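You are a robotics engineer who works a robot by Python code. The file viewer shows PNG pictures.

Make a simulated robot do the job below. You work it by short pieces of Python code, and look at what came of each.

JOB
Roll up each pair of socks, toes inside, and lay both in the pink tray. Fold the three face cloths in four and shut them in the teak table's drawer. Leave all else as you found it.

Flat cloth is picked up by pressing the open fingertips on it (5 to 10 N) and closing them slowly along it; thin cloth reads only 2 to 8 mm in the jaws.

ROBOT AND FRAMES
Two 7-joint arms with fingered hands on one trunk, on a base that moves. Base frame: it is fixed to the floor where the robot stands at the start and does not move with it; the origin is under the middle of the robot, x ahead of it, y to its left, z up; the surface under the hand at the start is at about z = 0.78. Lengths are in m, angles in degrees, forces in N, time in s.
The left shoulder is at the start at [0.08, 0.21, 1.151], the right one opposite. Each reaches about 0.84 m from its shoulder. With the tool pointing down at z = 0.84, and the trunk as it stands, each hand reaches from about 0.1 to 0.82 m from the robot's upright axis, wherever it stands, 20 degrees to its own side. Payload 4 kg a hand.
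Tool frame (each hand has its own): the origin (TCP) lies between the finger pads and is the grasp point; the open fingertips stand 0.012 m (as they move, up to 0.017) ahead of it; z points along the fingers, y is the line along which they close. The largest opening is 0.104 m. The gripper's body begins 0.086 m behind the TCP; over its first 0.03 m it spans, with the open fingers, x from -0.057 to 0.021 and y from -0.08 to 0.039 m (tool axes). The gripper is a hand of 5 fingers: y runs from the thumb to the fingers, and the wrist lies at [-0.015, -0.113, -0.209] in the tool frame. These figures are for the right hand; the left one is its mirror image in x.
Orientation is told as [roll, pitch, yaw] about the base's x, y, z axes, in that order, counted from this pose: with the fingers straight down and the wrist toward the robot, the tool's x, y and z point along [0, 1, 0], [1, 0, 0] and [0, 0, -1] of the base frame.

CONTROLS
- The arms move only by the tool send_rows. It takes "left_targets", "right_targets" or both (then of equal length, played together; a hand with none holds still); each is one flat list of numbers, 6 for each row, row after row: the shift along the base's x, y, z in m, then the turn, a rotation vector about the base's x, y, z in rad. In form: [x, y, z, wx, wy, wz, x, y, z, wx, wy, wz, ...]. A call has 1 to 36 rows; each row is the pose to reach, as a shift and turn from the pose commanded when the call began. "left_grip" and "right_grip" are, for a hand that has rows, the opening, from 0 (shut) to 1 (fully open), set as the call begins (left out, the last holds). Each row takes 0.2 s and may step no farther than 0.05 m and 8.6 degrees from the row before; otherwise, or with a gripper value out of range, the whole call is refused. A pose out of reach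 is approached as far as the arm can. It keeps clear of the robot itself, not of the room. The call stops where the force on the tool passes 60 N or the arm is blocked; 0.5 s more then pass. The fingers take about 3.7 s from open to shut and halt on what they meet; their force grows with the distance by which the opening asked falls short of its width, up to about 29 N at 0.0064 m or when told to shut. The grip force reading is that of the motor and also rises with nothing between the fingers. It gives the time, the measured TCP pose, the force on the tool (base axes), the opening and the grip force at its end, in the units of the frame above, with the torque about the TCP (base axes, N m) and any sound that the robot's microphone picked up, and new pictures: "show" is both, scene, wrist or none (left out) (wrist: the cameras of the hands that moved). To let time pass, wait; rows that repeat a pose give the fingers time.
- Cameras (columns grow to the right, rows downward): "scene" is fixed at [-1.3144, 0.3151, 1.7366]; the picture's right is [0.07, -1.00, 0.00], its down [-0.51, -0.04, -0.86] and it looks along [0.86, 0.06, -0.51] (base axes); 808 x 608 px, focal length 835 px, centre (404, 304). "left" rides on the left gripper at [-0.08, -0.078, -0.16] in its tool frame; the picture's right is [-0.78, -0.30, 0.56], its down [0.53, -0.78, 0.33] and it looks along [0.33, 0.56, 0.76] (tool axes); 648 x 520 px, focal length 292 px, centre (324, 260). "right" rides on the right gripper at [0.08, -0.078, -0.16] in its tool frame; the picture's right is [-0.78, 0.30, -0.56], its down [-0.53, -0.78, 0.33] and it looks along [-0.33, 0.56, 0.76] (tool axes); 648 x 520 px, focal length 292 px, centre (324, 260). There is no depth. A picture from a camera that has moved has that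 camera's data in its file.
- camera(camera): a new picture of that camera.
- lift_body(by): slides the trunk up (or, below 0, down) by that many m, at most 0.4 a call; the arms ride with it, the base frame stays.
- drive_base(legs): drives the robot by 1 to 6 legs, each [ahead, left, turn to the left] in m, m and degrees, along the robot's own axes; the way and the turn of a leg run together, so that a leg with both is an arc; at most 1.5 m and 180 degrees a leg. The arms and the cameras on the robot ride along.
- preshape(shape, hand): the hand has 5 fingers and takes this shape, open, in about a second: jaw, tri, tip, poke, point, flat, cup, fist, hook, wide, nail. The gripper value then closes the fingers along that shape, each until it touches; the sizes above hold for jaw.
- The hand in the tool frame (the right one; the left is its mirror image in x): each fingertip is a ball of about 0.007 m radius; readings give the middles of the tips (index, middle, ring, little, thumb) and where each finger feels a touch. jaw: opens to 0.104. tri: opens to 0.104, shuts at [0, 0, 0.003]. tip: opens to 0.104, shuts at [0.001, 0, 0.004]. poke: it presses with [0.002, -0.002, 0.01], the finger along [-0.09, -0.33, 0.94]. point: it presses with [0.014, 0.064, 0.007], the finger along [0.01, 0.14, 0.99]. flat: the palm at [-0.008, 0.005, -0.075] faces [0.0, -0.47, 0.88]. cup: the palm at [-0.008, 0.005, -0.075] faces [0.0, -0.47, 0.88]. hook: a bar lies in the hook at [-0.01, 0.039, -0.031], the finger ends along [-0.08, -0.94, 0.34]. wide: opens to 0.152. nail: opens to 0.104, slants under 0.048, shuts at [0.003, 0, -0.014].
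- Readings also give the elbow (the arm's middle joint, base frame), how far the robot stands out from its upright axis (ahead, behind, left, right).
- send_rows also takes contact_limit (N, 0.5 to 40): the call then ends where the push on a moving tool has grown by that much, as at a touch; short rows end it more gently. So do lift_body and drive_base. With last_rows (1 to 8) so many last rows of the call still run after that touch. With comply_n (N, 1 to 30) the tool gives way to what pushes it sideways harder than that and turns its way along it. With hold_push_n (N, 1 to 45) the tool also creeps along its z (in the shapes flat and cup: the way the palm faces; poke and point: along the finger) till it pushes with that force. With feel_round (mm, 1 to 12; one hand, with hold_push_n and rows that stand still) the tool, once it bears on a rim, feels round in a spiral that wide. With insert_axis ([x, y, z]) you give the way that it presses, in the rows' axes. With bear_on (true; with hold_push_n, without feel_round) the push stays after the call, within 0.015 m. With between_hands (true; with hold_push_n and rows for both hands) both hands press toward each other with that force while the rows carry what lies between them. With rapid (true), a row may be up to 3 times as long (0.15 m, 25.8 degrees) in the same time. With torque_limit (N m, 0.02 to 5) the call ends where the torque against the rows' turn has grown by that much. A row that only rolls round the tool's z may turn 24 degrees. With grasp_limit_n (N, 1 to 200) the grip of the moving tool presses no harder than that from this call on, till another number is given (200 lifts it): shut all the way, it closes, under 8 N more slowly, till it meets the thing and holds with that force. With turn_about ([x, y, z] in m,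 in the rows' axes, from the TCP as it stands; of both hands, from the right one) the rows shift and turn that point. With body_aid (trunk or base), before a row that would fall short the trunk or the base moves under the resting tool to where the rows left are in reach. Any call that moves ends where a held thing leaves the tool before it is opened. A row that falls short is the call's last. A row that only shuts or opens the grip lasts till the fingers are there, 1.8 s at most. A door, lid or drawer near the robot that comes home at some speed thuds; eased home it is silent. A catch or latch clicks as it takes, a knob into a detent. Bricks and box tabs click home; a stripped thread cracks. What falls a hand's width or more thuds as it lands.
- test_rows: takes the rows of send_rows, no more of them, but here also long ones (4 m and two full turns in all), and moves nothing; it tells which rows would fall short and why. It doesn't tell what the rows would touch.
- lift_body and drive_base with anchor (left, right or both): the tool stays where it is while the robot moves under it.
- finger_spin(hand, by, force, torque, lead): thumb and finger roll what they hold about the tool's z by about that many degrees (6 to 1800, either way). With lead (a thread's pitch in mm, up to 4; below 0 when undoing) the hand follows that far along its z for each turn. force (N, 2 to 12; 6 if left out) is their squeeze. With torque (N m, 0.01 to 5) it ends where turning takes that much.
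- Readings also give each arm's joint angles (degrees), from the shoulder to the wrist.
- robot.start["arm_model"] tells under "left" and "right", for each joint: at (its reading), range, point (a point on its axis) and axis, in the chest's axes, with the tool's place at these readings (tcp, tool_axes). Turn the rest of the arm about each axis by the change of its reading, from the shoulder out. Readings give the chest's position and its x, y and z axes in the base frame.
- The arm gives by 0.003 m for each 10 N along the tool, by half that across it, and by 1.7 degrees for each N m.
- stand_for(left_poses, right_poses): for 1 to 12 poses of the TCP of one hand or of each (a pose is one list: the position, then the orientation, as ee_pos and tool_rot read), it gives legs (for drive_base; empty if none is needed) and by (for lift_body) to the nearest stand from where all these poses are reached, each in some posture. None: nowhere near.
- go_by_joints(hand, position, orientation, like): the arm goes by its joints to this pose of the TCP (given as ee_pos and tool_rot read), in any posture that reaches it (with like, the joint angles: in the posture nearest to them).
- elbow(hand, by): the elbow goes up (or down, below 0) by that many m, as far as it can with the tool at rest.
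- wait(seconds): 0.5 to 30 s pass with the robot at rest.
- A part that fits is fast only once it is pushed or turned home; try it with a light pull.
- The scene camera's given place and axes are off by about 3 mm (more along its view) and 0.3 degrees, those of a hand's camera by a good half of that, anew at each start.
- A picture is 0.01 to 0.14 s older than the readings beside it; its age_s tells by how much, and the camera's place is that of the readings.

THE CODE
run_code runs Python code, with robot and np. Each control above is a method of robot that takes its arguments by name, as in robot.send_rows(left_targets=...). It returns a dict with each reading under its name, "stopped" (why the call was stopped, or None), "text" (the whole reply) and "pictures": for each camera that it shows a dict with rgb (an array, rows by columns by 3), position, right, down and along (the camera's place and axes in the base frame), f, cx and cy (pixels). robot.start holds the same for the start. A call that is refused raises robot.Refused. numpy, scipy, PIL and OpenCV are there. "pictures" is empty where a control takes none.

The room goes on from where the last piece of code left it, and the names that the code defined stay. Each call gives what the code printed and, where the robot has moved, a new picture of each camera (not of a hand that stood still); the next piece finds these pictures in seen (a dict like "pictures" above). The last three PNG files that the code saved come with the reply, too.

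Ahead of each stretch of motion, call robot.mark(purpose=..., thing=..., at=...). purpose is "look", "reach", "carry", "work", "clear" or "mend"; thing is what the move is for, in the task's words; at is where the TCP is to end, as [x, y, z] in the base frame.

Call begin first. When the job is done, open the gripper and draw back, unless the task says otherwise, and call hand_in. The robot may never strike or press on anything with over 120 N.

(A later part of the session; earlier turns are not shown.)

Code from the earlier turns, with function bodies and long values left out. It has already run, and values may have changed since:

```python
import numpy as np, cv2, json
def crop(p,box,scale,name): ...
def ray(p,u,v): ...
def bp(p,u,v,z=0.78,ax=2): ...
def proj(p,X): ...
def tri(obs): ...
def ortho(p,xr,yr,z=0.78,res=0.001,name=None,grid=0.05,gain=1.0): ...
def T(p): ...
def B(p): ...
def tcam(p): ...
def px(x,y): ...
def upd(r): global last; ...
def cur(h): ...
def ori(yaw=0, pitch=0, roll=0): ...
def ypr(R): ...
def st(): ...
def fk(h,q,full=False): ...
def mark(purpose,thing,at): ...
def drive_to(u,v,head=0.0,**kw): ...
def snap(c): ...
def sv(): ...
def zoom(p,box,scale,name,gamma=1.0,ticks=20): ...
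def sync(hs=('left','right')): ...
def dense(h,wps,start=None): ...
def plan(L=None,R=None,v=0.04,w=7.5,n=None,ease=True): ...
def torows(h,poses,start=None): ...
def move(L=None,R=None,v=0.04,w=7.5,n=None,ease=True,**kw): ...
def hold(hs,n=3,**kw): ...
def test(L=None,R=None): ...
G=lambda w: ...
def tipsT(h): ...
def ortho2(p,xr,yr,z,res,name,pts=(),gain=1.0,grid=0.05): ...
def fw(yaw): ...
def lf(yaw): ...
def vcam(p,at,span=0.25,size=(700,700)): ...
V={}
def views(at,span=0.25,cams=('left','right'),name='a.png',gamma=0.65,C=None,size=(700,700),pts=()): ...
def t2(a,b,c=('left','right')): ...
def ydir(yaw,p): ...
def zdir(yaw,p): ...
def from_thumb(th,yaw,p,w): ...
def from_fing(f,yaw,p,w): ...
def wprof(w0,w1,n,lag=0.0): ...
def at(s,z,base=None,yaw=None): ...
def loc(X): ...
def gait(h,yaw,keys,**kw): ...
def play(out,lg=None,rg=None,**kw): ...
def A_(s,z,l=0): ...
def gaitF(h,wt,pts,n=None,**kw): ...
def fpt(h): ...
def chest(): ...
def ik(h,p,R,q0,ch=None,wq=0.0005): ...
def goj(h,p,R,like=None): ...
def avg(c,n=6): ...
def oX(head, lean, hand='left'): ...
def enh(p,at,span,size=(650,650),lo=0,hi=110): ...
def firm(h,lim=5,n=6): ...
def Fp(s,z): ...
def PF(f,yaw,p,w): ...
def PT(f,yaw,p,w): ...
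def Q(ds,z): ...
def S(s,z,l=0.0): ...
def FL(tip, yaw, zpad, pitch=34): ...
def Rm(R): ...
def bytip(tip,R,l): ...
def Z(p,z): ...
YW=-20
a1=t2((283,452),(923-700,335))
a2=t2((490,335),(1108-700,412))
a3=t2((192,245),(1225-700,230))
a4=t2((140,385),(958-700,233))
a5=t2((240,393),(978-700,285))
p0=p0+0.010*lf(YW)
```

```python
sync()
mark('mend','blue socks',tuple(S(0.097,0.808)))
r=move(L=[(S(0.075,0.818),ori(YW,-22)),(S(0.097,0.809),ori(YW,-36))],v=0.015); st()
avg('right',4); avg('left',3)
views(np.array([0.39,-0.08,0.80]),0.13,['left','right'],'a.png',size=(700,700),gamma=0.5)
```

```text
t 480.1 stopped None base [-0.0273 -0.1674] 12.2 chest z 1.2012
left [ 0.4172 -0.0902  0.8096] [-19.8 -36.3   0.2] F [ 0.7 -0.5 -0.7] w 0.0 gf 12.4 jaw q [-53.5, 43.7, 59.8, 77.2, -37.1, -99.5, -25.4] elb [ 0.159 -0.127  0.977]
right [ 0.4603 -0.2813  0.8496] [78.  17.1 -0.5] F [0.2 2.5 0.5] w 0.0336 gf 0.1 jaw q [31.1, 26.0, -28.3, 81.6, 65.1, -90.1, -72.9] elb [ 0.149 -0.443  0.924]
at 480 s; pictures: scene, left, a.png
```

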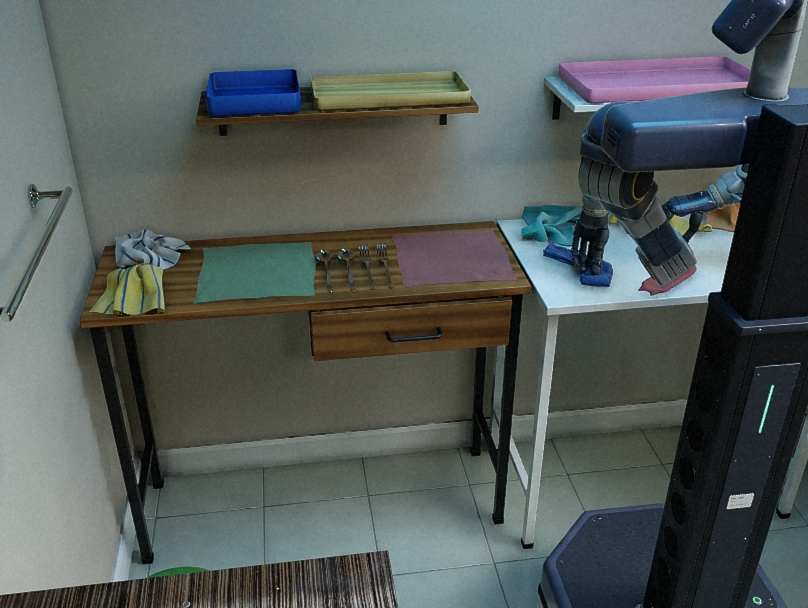

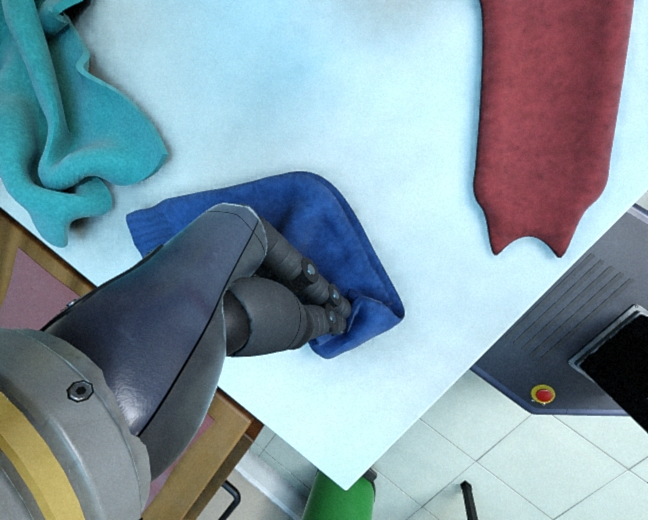

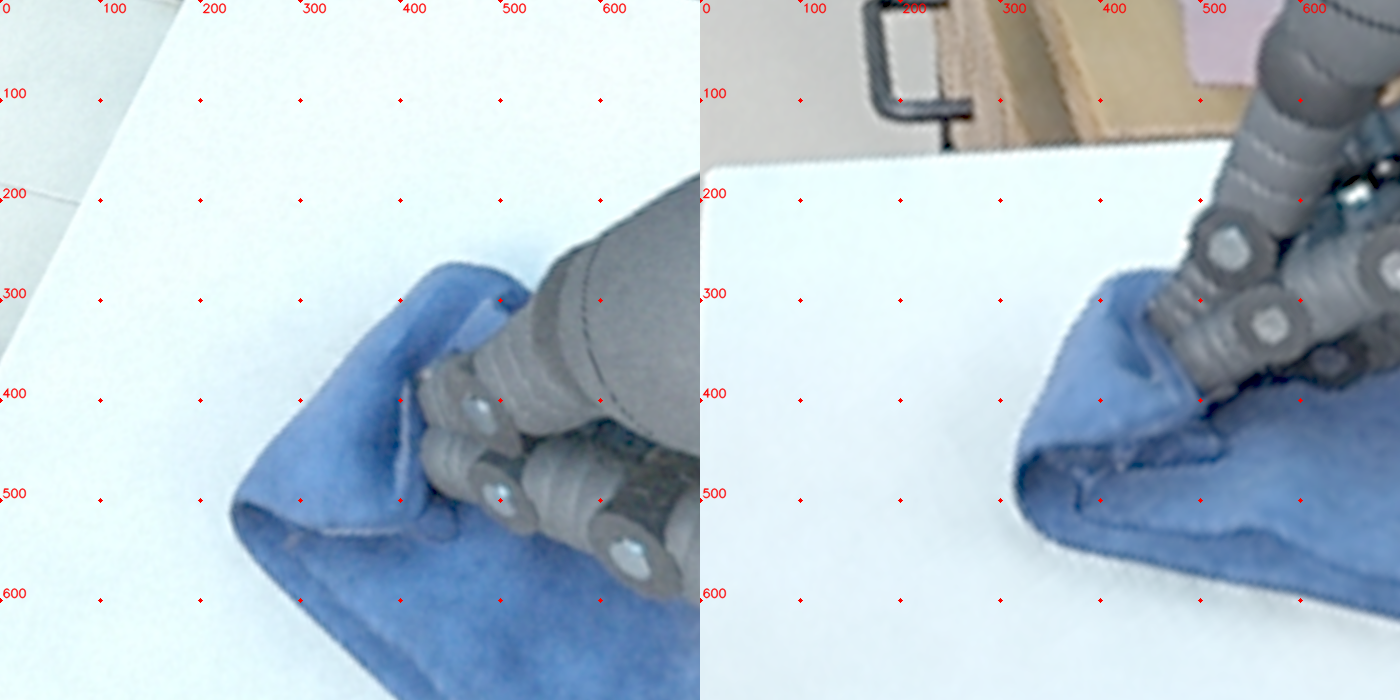

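```python
sync()
th=tipsT('left')[4]; s_th=(th-p0)@fw(YW); print(th,s_th)
mark('work','blue socks',tuple(S(0.10,0.80)))
r=gait('left',YW,[(0.034,[(S(s_th,0.813),-19,),(S(s_th-0.003,0.809),-3),(S(s_th-0.009,0.801),11),(S(s_th-0.012,0.7925),19)])]); st(); print(tipsT('left'))
avg('right',2); avg('left',2)
views(np.array([0.39,-0.08,0.79]),0.13,['left','right'],'a.png',size=(700,700),gamma=0.5)
mark('reach','blue socks',tuple(S(0.05,0.83)))
PL=[PT(S(s_th-0.011,0.822),YW,22,0.034),PT(S(0.04,0.818),YW,34,0.034)]
r=move(L=PL,v=0.02); st()
avg('right',4); avg('left',3)
views(np.array([0.39,-0.08,0.79]),0.13,['left','right'],'b.png',size=(700,700),gamma=0.5)
```

```text
[ 0.4122 -0.0876  0.8081] 0.09178963179130732
t 483.2 stopped None base [-0.0273 -0.1674] 12.2 chest z 1.2014
left [ 0.4204 -0.0925  0.8051] [-20.   19.4   0.2] F [-0.6 -0.6  4.9] w 0.0336 gf 0.1 jaw q [-85.8, -23.5, 50.1, 108.5, -6.9, -40.5, 29.9] elb [0.029 0.174 0.931]
right [ 0.4598 -0.2805  0.8498] [78.  17.1 -0.5] F [-0.8  1.8 -0.9] w 0.0336 gf 0.0 jaw q [31.0, 26.0, -28.3, 81.4, 65.2, -90.0, -73.0] elb [ 0.15  -0.444  0.924]
[[ 0.4408 -0.1053  0.8089]
 [ 0.4465 -0.0896  0.8092]
 [ 0.4505 -0.0747  0.8133]
 [ 0.4549 -0.0601  0.8252]
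 [ 0.4012 -0.086   0.7956]]
t 484.8 stopped None base [-0.0273 -0.1674] 12.2 chest z 1.2018
left [ 0.3801 -0.0781  0.8338] [-20.   34.3   0.3] F [ 0.6 -2.  -0.4] w 0.0355 gf 0.1 jaw q [-54.6, -33.3, 20.2, 114.3, -41.5, -19.4, 56.0] elb [-0.056  0.186  0.962]
right [ 0.4599 -0.2807  0.8498] [78.  17.1 -0.5] F [-0.5  1.9 -1. ] w 0.0336 gf 0.1 jaw q [31.0, 26.1, -28.3, 81.2, 65.2, -90.0, -73.0] elb [ 0.15  -0.444  0.925]
at 485 s; pictures: scene, left, a.png, b.png
```

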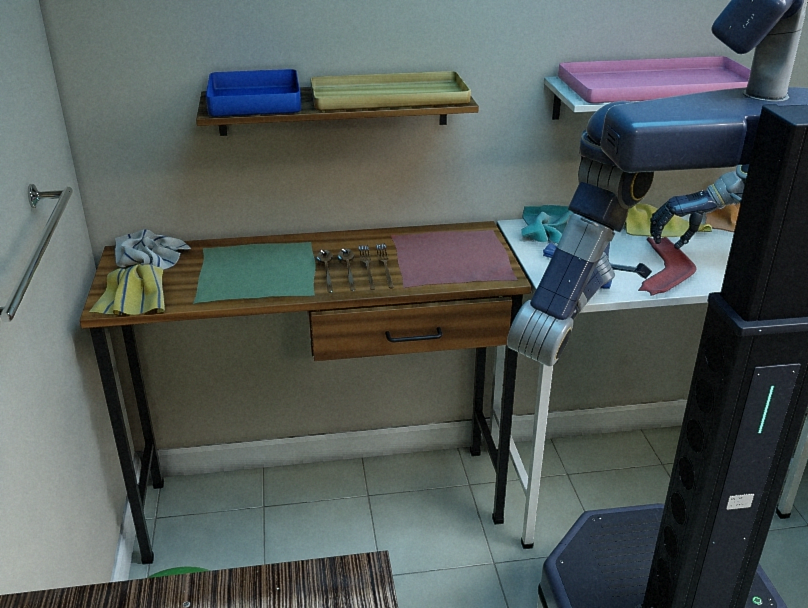

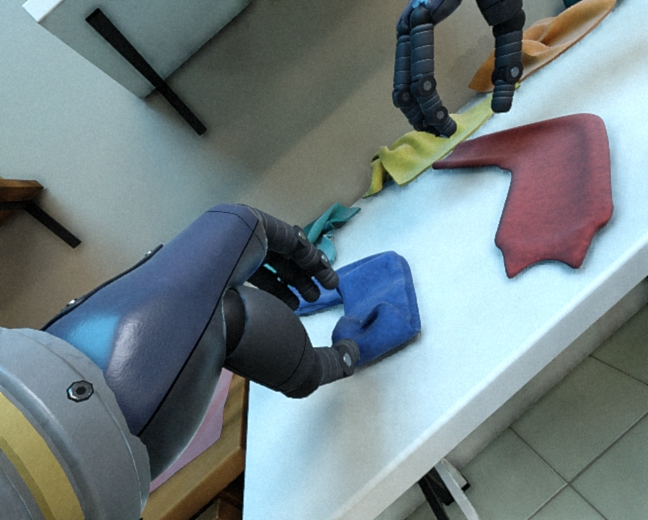

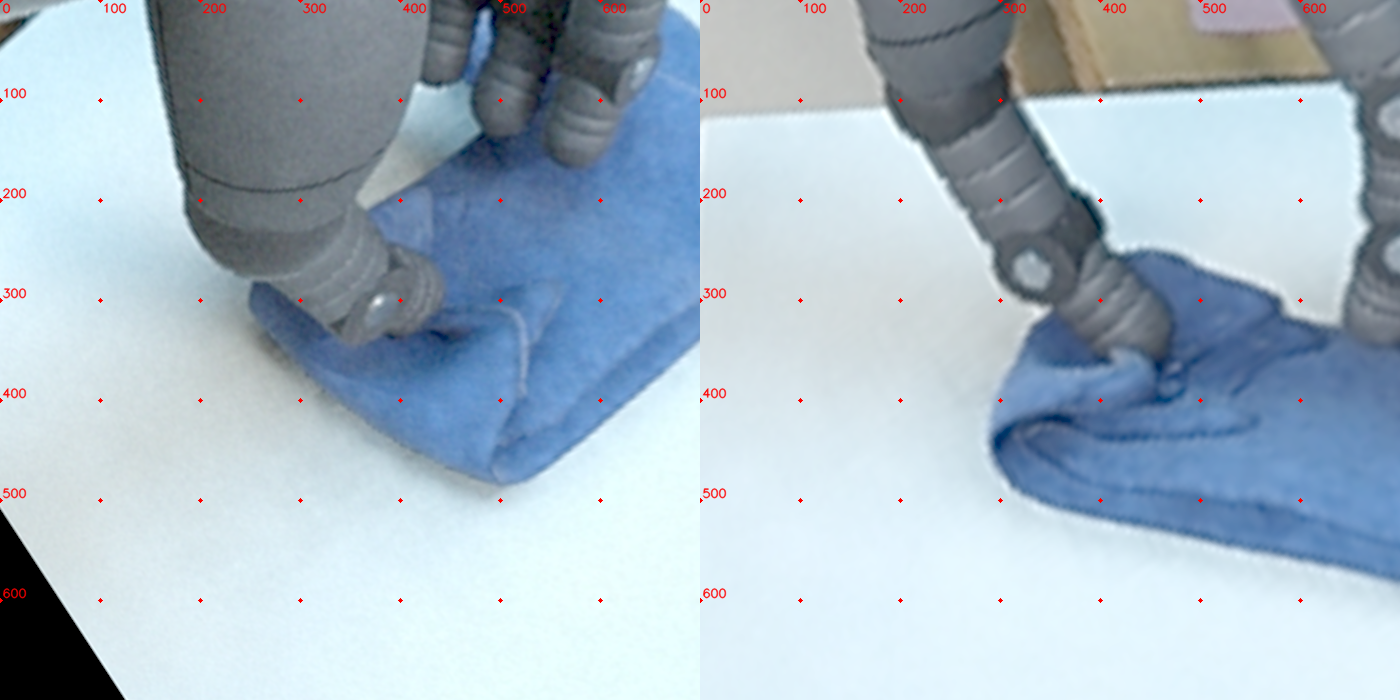

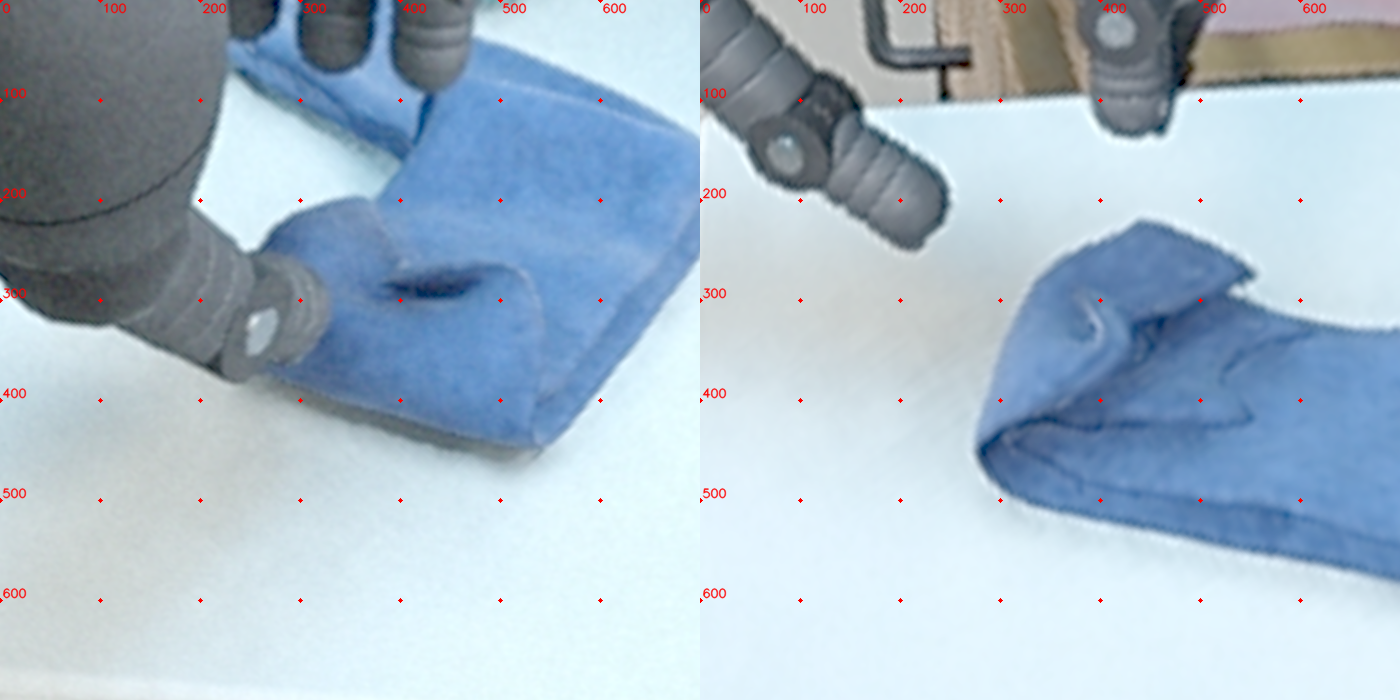

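```python
VL=V['left'] if isinstance(V,dict) else V[0]; VR=V['right'] if isinstance(V,dict) else V[1]
pts=[t2((536,440),(979-700,450)),t2((372,198),(1253-700,272)),t2((500,265),(1085-700,293))]
pts+=[bp(VL,275,372,0.784),bp(VL,400,415,0.784),bp(VL,530,450,0.784),bp(VR,1250-700,415,0.79),bp(VR,1310-700,335,0.79),bp(VR,1140-700,221,0.803),bp(VR,1050-700,268,0.80)]
for a_ in pts: print(a_.round(3),round((a_-p0)@fw(YW),4),round((a_-p0)@lf(YW),4))
ortho2(avg('right',3),(0.33,0.65),(-0.2,0.05),0.786,0.0005,'a.png',gain=1.3)
```

```text
[ 0.3726 -0.1133  0.7892] err 0.0025
[ 0.4272 -0.0798  0.8029] err 0.0012
[ 0.3916 -0.1049  0.8131] err 0.0033
[ 0.373 -0.113  0.789] 0.0634 -0.0362
[ 0.427 -0.08   0.803] 0.1032 0.014
[ 0.392 -0.105  0.813] 0.0784 -0.0219
[ 0.39  -0.066  0.784] 0.063 0.0143
[ 0.379 -0.09   0.784] 0.0619 -0.0123
[ 0.372 -0.114  0.784] 0.0633 -0.0366
[ 0.423 -0.106  0.79 ] 0.1077 -0.0119
[ 0.439 -0.08   0.79 ] 0.1146 0.0177
[ 0.41  -0.056  0.803] 0.0791 0.0309
[ 0.392 -0.067  0.8  ] 0.0653 0.0139
at 485 s; pictures: a.png
```

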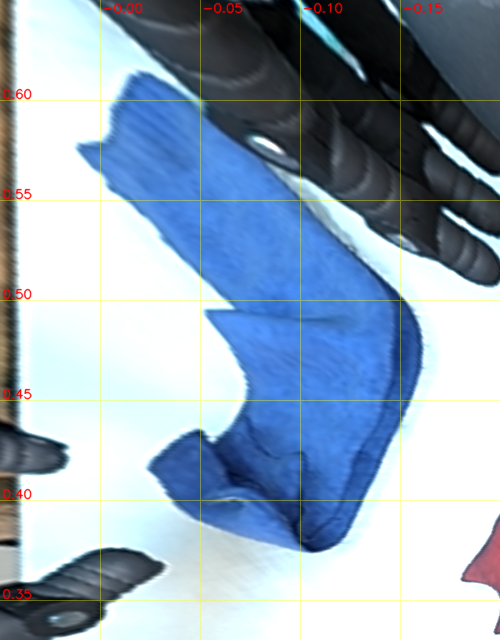

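```python
sync()
YW=-21; p0=S(0.0625,0.0,-0.006); p0[2]=0
mark('reach','blue socks',tuple(S(0.012,0.796)))
r=move(L=[PT(S(-0.024,0.80),YW,40,0.034),PT(S(-0.019,0.7905),YW,46,0.034)],v=0.015)
r=gait('left',YW,[(0.0,[(S(-0.008,0.7895),45),(S(0.004,0.7895),38)])],grasp_limit_n=12)
firm('left'); st(); print(tipsT('left'))
avg('right',4); avg('left',3)
views(np.array([0.40,-0.09,0.79]),0.13,['left','right'],'a.png',size=(700,700),gamma=0.5)
```

```text
> left_touch: [-, -, -, -, [-0.0034, -0.013, 0.0123]]
left grip 11.8 0.0 [[-0.0048, 0.0038, 0.005], [0.0114, 0.0025, 0.0055], [0.0271, 0.0, 0.0002], [0.0421, 0.003, -0.0114], [0.0002, -0.0098, 0.0034]]
t 488.2 stopped None base [-0.0273 -0.1675] 12.2 chest z 1.2015
left [ 0.3894 -0.0888  0.7975] [-20.9  38.1  -0.1] F [-3.  -1.2  2.8] w 0.0 gf 11.8 jaw q [-34.0, -27.9, 9.2, 103.6, -72.0, -3.7, 77.4] elb [-0.078  0.129  0.946]
right [ 0.46   -0.281   0.8498] [78.  17.1 -0.5] F [-0.8  2.5  0.1] w 0.0336 gf 0.0 jaw q [31.0, 26.1, -28.3, 81.3, 65.2, -90.0, -73.0] elb [ 0.15  -0.445  0.924]
[[ 0.3934 -0.0955  0.7959]
 [ 0.3985 -0.0801  0.7947]
 [ 0.3992 -0.0635  0.7973]
 [ 0.4001 -0.0478  0.8083]
 [ 0.3842 -0.0866  0.7888]]
at 489 s; pictures: scene, left, a.png
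```

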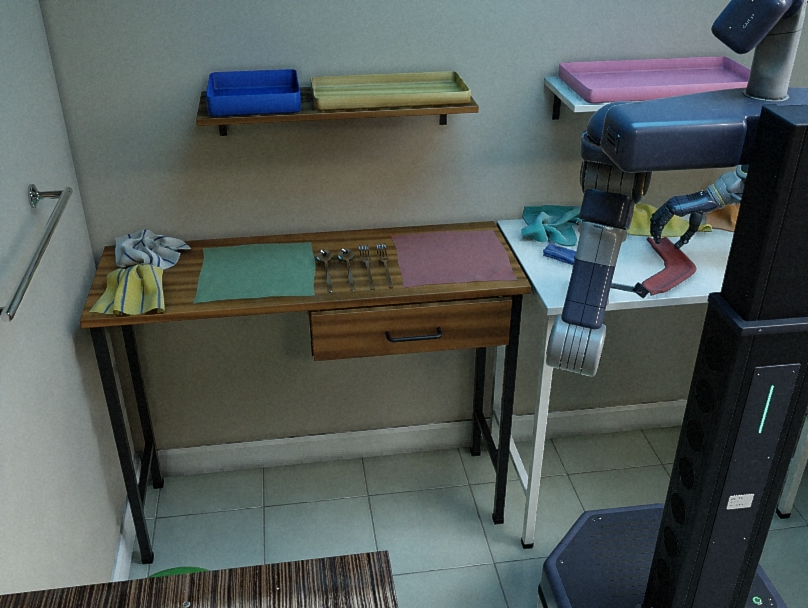

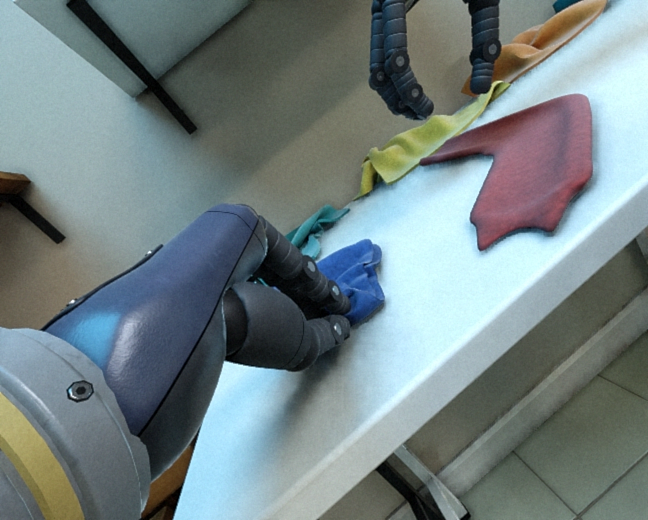

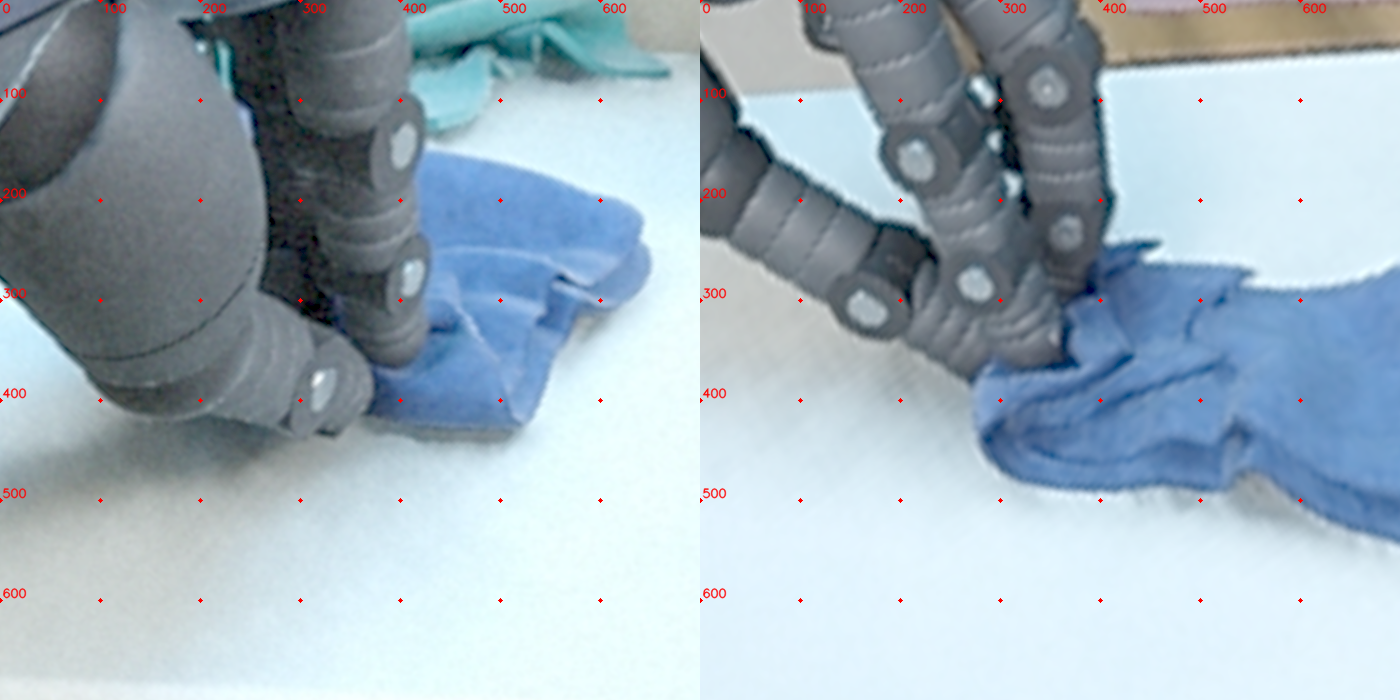

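```python
sync()
mark('work','blue socks',tuple(S(0.0,0.826)))
r=move(L=[(S(-0.008,0.808),ori(YW,32)),(S(-0.018,0.82),ori(YW,12)),(S(-0.008,0.828),ori(YW,-15))],v=0.015); st()
avg('right',4); avg('left',3)
views(np.array([0.39,-0.088,0.80]),0.13,['left','right'],'a.png',size=(700,700),gamma=0.5)
```

```text
t 491.8 stopped None base [-0.0273 -0.1674] 12.2 chest z 1.2011
left [ 0.3737 -0.0824  0.8275] [-20.9 -15.    0.2] F [-0.3  0.3 -2. ] w 0.0 gf 11.9 jaw q [-82.2, 29.8, 80.9, 108.3, -20.7, -90.9, -28.5] elb [ 0.055 -0.104  0.939]
right [ 0.4598 -0.2812  0.8499] [78.  17.1 -0.5] F [0.2 3.  1.2] w 0.0336 gf 0.0 jaw q [31.1, 26.0, -28.3, 81.6, 65.2, -90.1, -72.9] elb [ 0.15  -0.444  0.924]
at 492 s; pictures: scene, left, a.png
```

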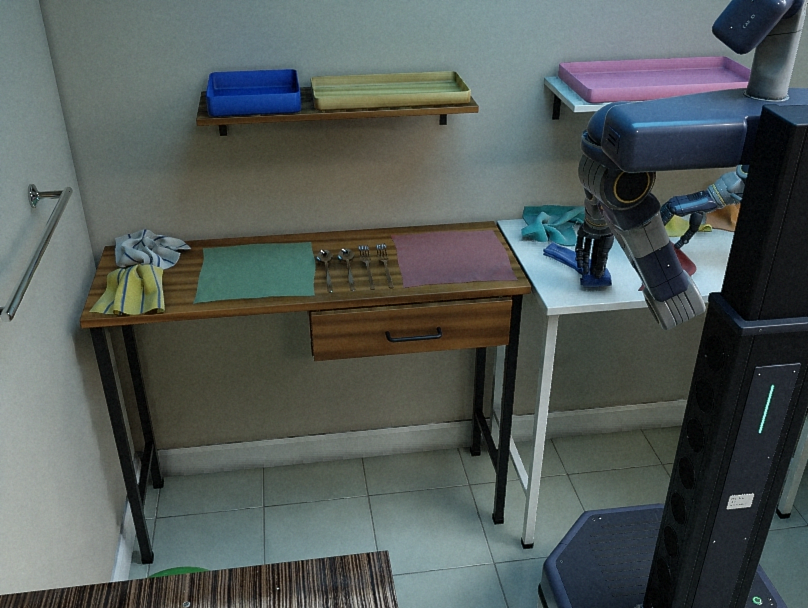

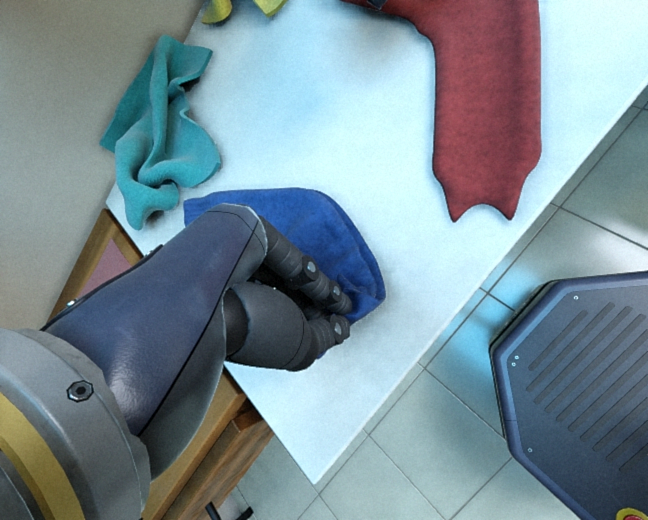

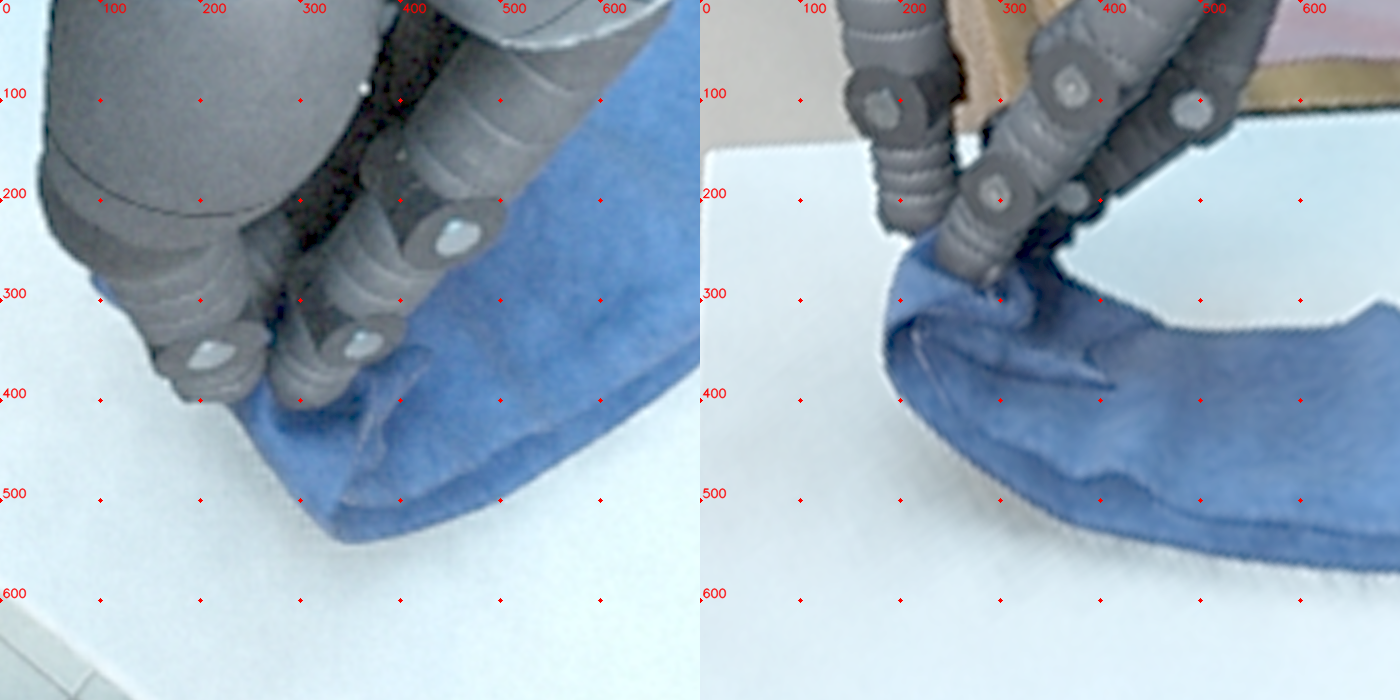

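```python
sync()
s_edge=(0.322-p0[0])/np.cos(np.radians(YW)); print(s_edge,p0)
sn=s_edge-0.027
PL=[(S(-0.04,0.818),ori(YW,15)),(S(sn+0.012,0.803),ori(YW+2,42)),(S(sn+0.005,0.796),ori(YW+3,52))]
print(test(L=PL))
mark('mend','blue socks',tuple(PL[-1][0]))
r=move(L=PL,v=0.018); st(); print(tipsT('left'))
avg('right',4); avg('left',3)
views(np.array([0.32,-0.065,0.79]),0.13,['left','right'],'a.png',size=(700,700),gamma=0.5)
```

```text
-0.06386034743225058 [ 0.3816 -0.0856  0.    ]
every row is in reach
left fingertips at the last pose, as now bent (base frame): [[0.311, 0.003, 0.795], [0.312, 0.022, 0.795], [0.309, 0.038, 0.795], [0.303, 0.054, 0.804], [0.303, 0.012, 0.787]]
None
t 495.9 stopped None base [-0.0273 -0.1675] 12.2 chest z 1.2009
left [ 0.302  -0.0548  0.7955] [-18.   51.7  -0. ] F [-2.3 -1.   1.8] w 0.0 gf 12.0 jaw q [0.0, -44.3, -2.4, 97.4, -27.0, 38.2, 19.7] elb [-0.169  0.044  1.   ]
right [ 0.4602 -0.2808  0.8496] [78.  17.1 -0.5] F [-0.6  3.3  0.9] w 0.0336 gf 0.0 jaw q [30.9, 26.2, -28.3, 81.2, 65.2, -90.0, -72.9] elb [ 0.151 -0.445  0.924]
[[ 0.3045 -0.0638  0.7951]
 [ 0.3103 -0.0453  0.7939]
 [ 0.3105 -0.0291  0.7954]
 [ 0.3082 -0.0126  0.8049]
 [ 0.2994 -0.0543  0.7871]]
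at 496 s; pictures: scene, left, a.png
```

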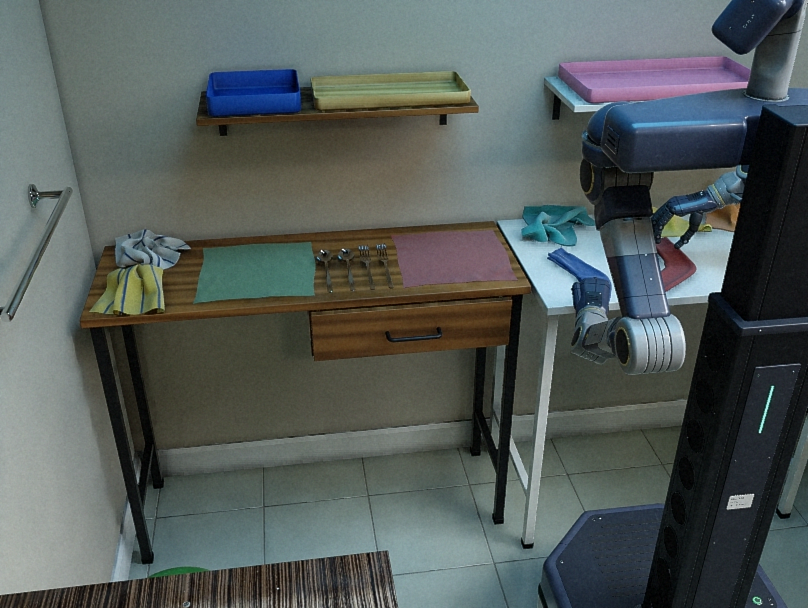

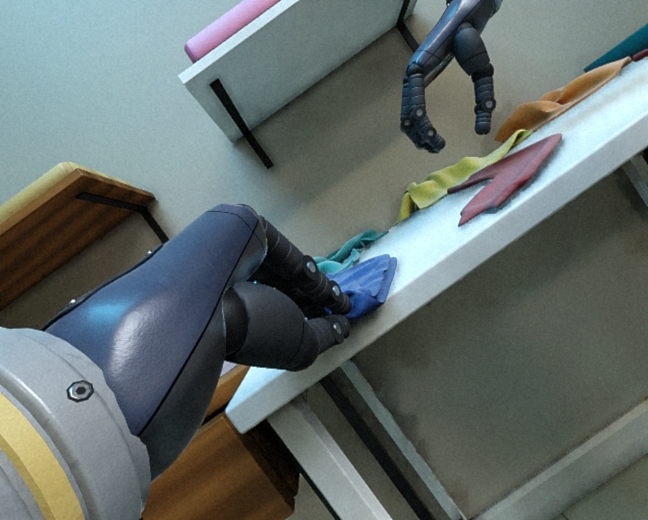

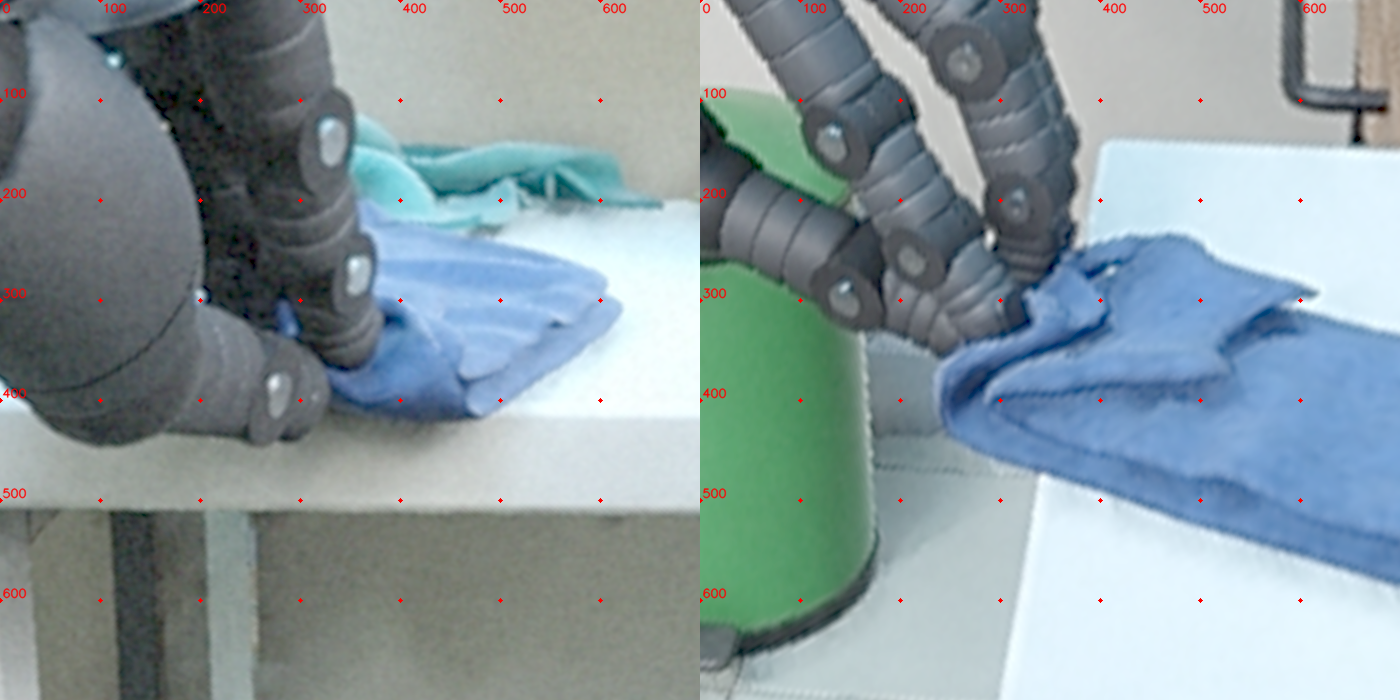

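```python
sync()
YW=-18
pc,Rc=cur('left')
r=move(L=[(pc-0.013*fw(YW),ori(YW,58))],n=3)
f0=fpt('left'); print(f0,tipsT('left'))
mark('reach','blue socks',tuple(Q(0.015,0.79)))
r=gaitF('left',0.024,[(Q(0.001,0.797),62,YW),(Q(0.004,0.798),64,YW),(Q(0.014,0.799),64,YW),(Q(0.02,0.799),63,YW)],n=7); print(tipsT('left'))
avg('right',3); avg('left',2)
views(np.array([0.315,-0.06,0.785]),0.13,['left','right'],'a.png',size=(700,700),gamma=0.5)
```

```text
[ 0.2966 -0.0531  0.7997] [[ 0.2923 -0.0592  0.7959]
 [ 0.2982 -0.0407  0.7947]
 [ 0.2983 -0.0245  0.7957]
 [ 0.2951 -0.0077  0.8044]
 [ 0.2881 -0.0499  0.7871]]
[[ 0.3139 -0.0644  0.7989]
 [ 0.3194 -0.0488  0.7993]
 [ 0.3204 -0.0313  0.8011]
 [ 0.3161 -0.0139  0.8092]
 [ 0.2974 -0.0533  0.7641]]
at 499 s; pictures: scene, left, a.png
```

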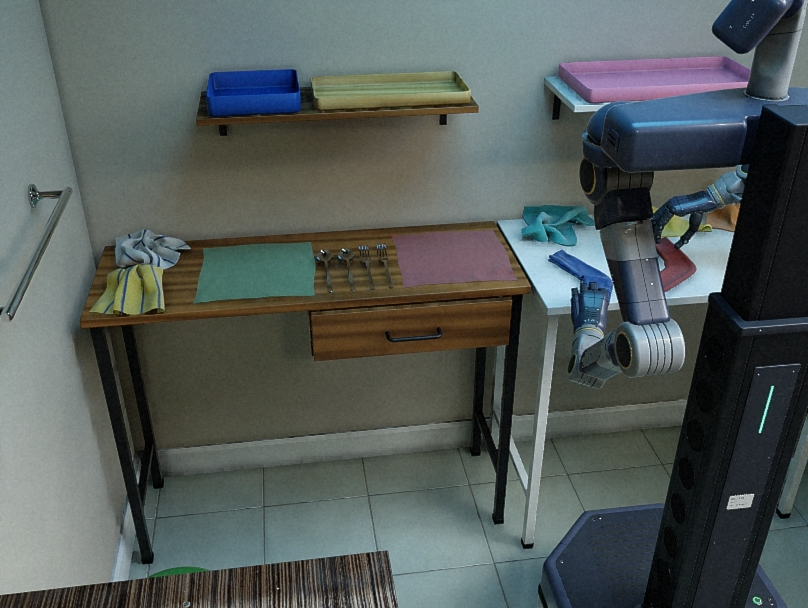

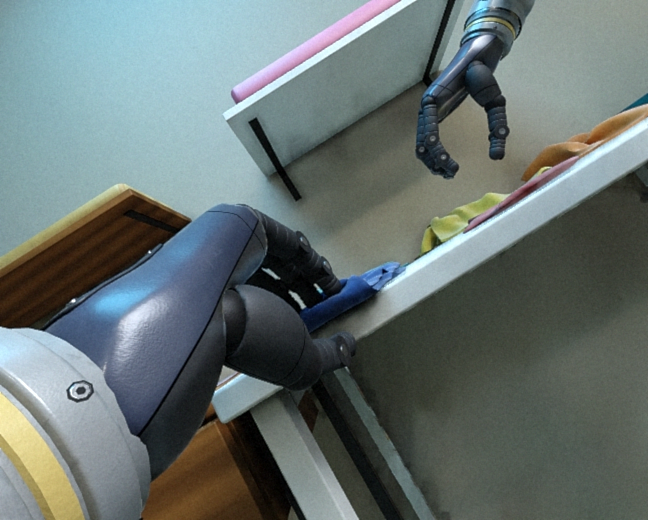

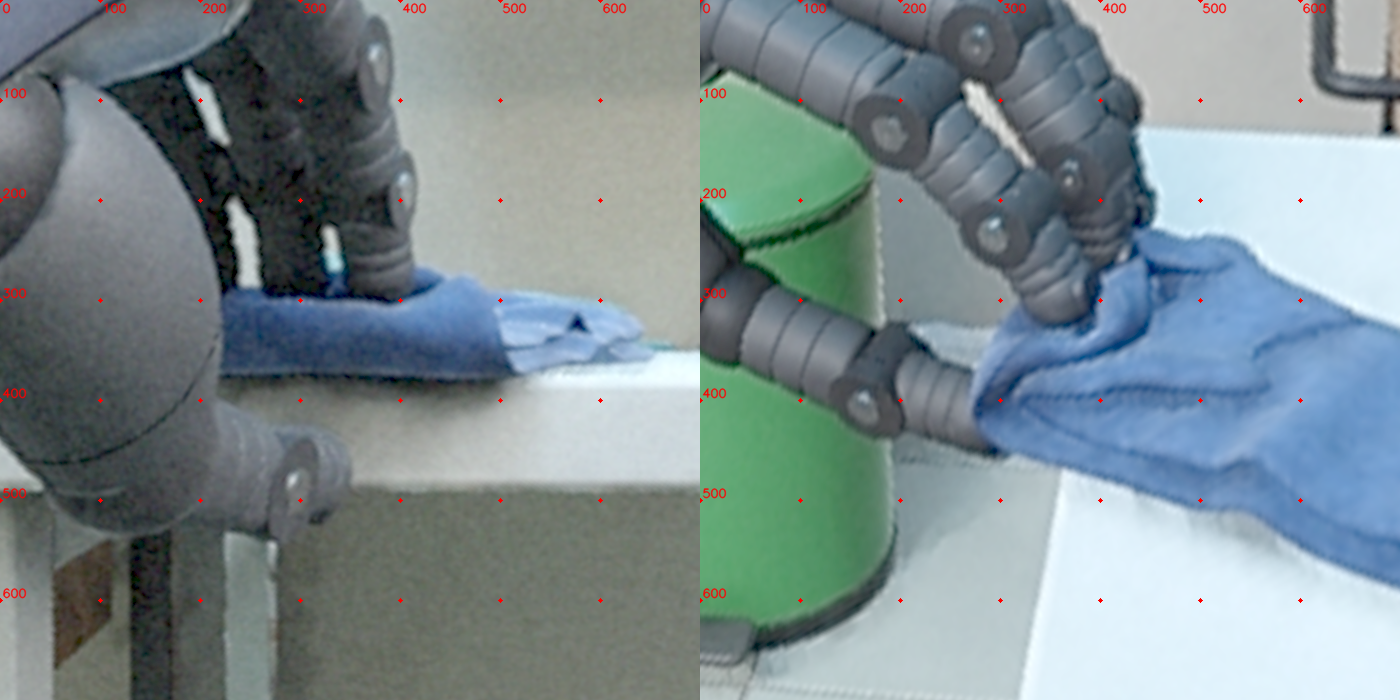

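```python
sync()
f0=fpt('left'); w=0.024
PL=[PF(Q(-0.002,0.7965),YW,66,w),PF(Q(-0.014,0.7965),YW,69,w),PF(Q(-0.013,0.807),YW,70,w),PF(Q(-0.006,0.806),YW,71,w)]
print(test(L=PL))
mark('reach','blue socks',tuple(Q(-0.008,0.79)))
r=move(L=PL,n=8)
r=gaitF('left',0.0,[(Q(-0.005,0.80),71,YW),(Q(-0.005,0.798),68,YW)],n=6)
firm('left'); st(); print(tipsT('left'))
avg('right',3); avg('left',2)
views(np.array([0.315,-0.06,0.785]),0.13,['left','right'],'a.png',size=(700,700),gamma=0.5)
```

```text
every row is in reach
left fingertips at the last pose, as now bent (base frame): [[0.314, 0.005, 0.805], [0.315, 0.022, 0.805], [0.313, 0.039, 0.806], [0.304, 0.055, 0.813], [0.301, 0.012, 0.769]]
None
left grip 12.4 0.0 [[-0.0066, 0.0027, 0.004], [0.0108, 0.0033, 0.0036], [0.0282, 0.0003, 0.0008], [0.0421, 0.0022, -0.0118], [-0.0001, -0.0101, 0.0041]]
t 502.3 stopped None base [-0.0273 -0.1674] 12.2 chest z 1.2018
left [ 0.3041 -0.0556  0.792 ] [-18.1  67.8   0.4] F [-2.9 -1.9  0.3] w 0.0 gf 12.4 jaw q [4.7, -36.1, -3.0, 79.2, -22.4, 63.8, 13.7] elb [-0.138  0.028  0.971]
right [ 0.46   -0.2808  0.8497] [78.  17.1 -0.5] F [-0.4  3.4  0.9] w 0.0336 gf 0.0 jaw q [31.0, 26.1, -28.3, 81.2, 65.2, -90.0, -73.0] elb [ 0.15  -0.444  0.925]
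[[ 0.3065 -0.0633  0.793 ]
 [ 0.3117 -0.0467  0.7937]
 [ 0.3135 -0.029   0.792 ]
 [ 0.3073 -0.0124  0.7986]
 [ 0.304  -0.0557  0.7811]]
at 502 s; pictures: scene, left, a.png
```

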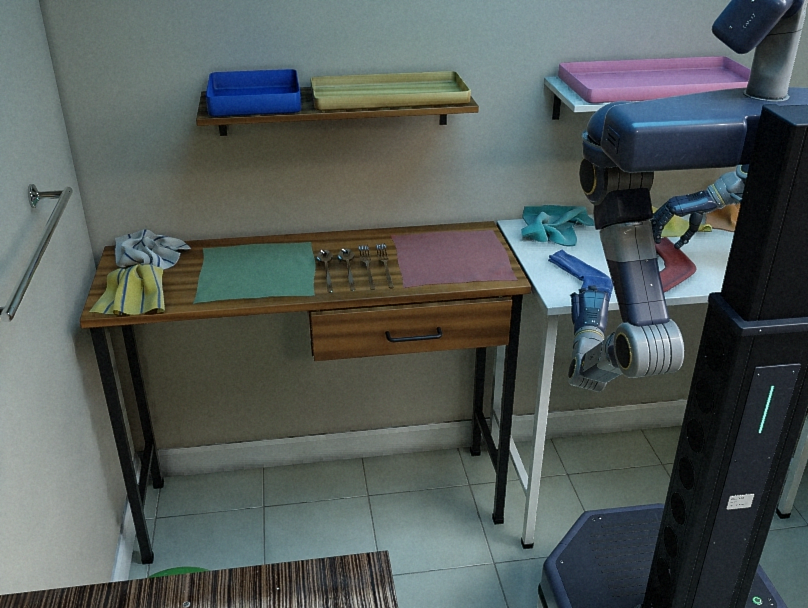

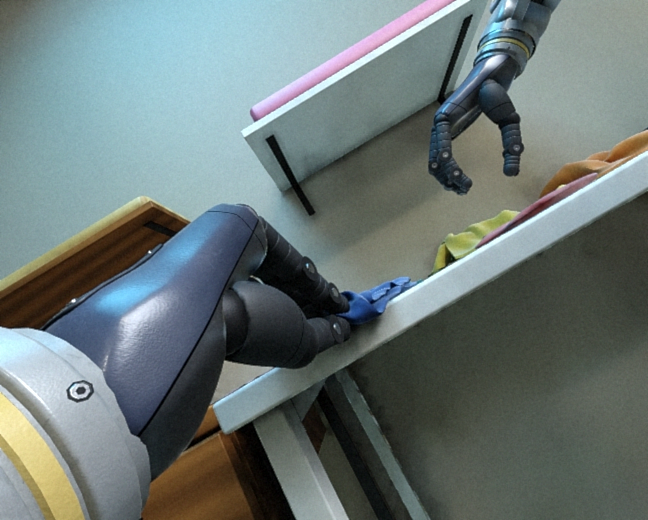

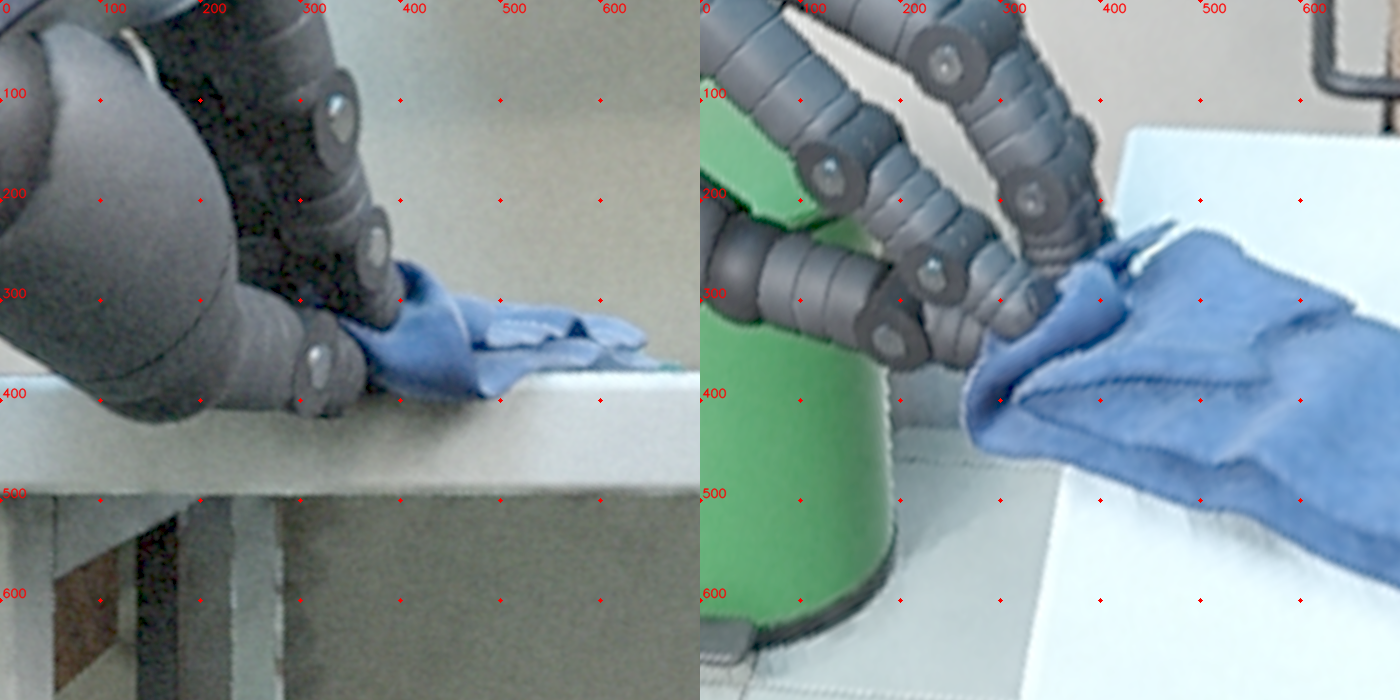

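```python
sync()
pc,Rc=cur('left')
mark('mend','blue socks',tuple(pc-0.03*fw(YW)))
r=move(L=[(pc-0.031*fw(YW),ori(YW,64))],n=4)
f0=fpt('left'); print(f0)
r=gaitF('left',0.028,[(Q(0.002,0.799),64,YW),(Q(0.007,0.802),65,YW),(Q(0.018,0.804),66,YW),(Q(0.03,0.806),66,YW)],n=7); print(tipsT('left'))
avg('right',3); avg('left',2)
views(np.array([0.305,-0.055,0.785]),0.13,['left','right'],'a.png',size=(700,700),gamma=0.5)
```

```text
[ 0.2811 -0.0481  0.797 ]
[[ 0.3083 -0.0622  0.8062]
 [ 0.3121 -0.047   0.8055]
 [ 0.3152 -0.0306  0.8066]
 [ 0.3103 -0.0119  0.8147]
 [ 0.2921 -0.0513  0.7672]]
at 507 s; pictures: scene, left, a.png
```

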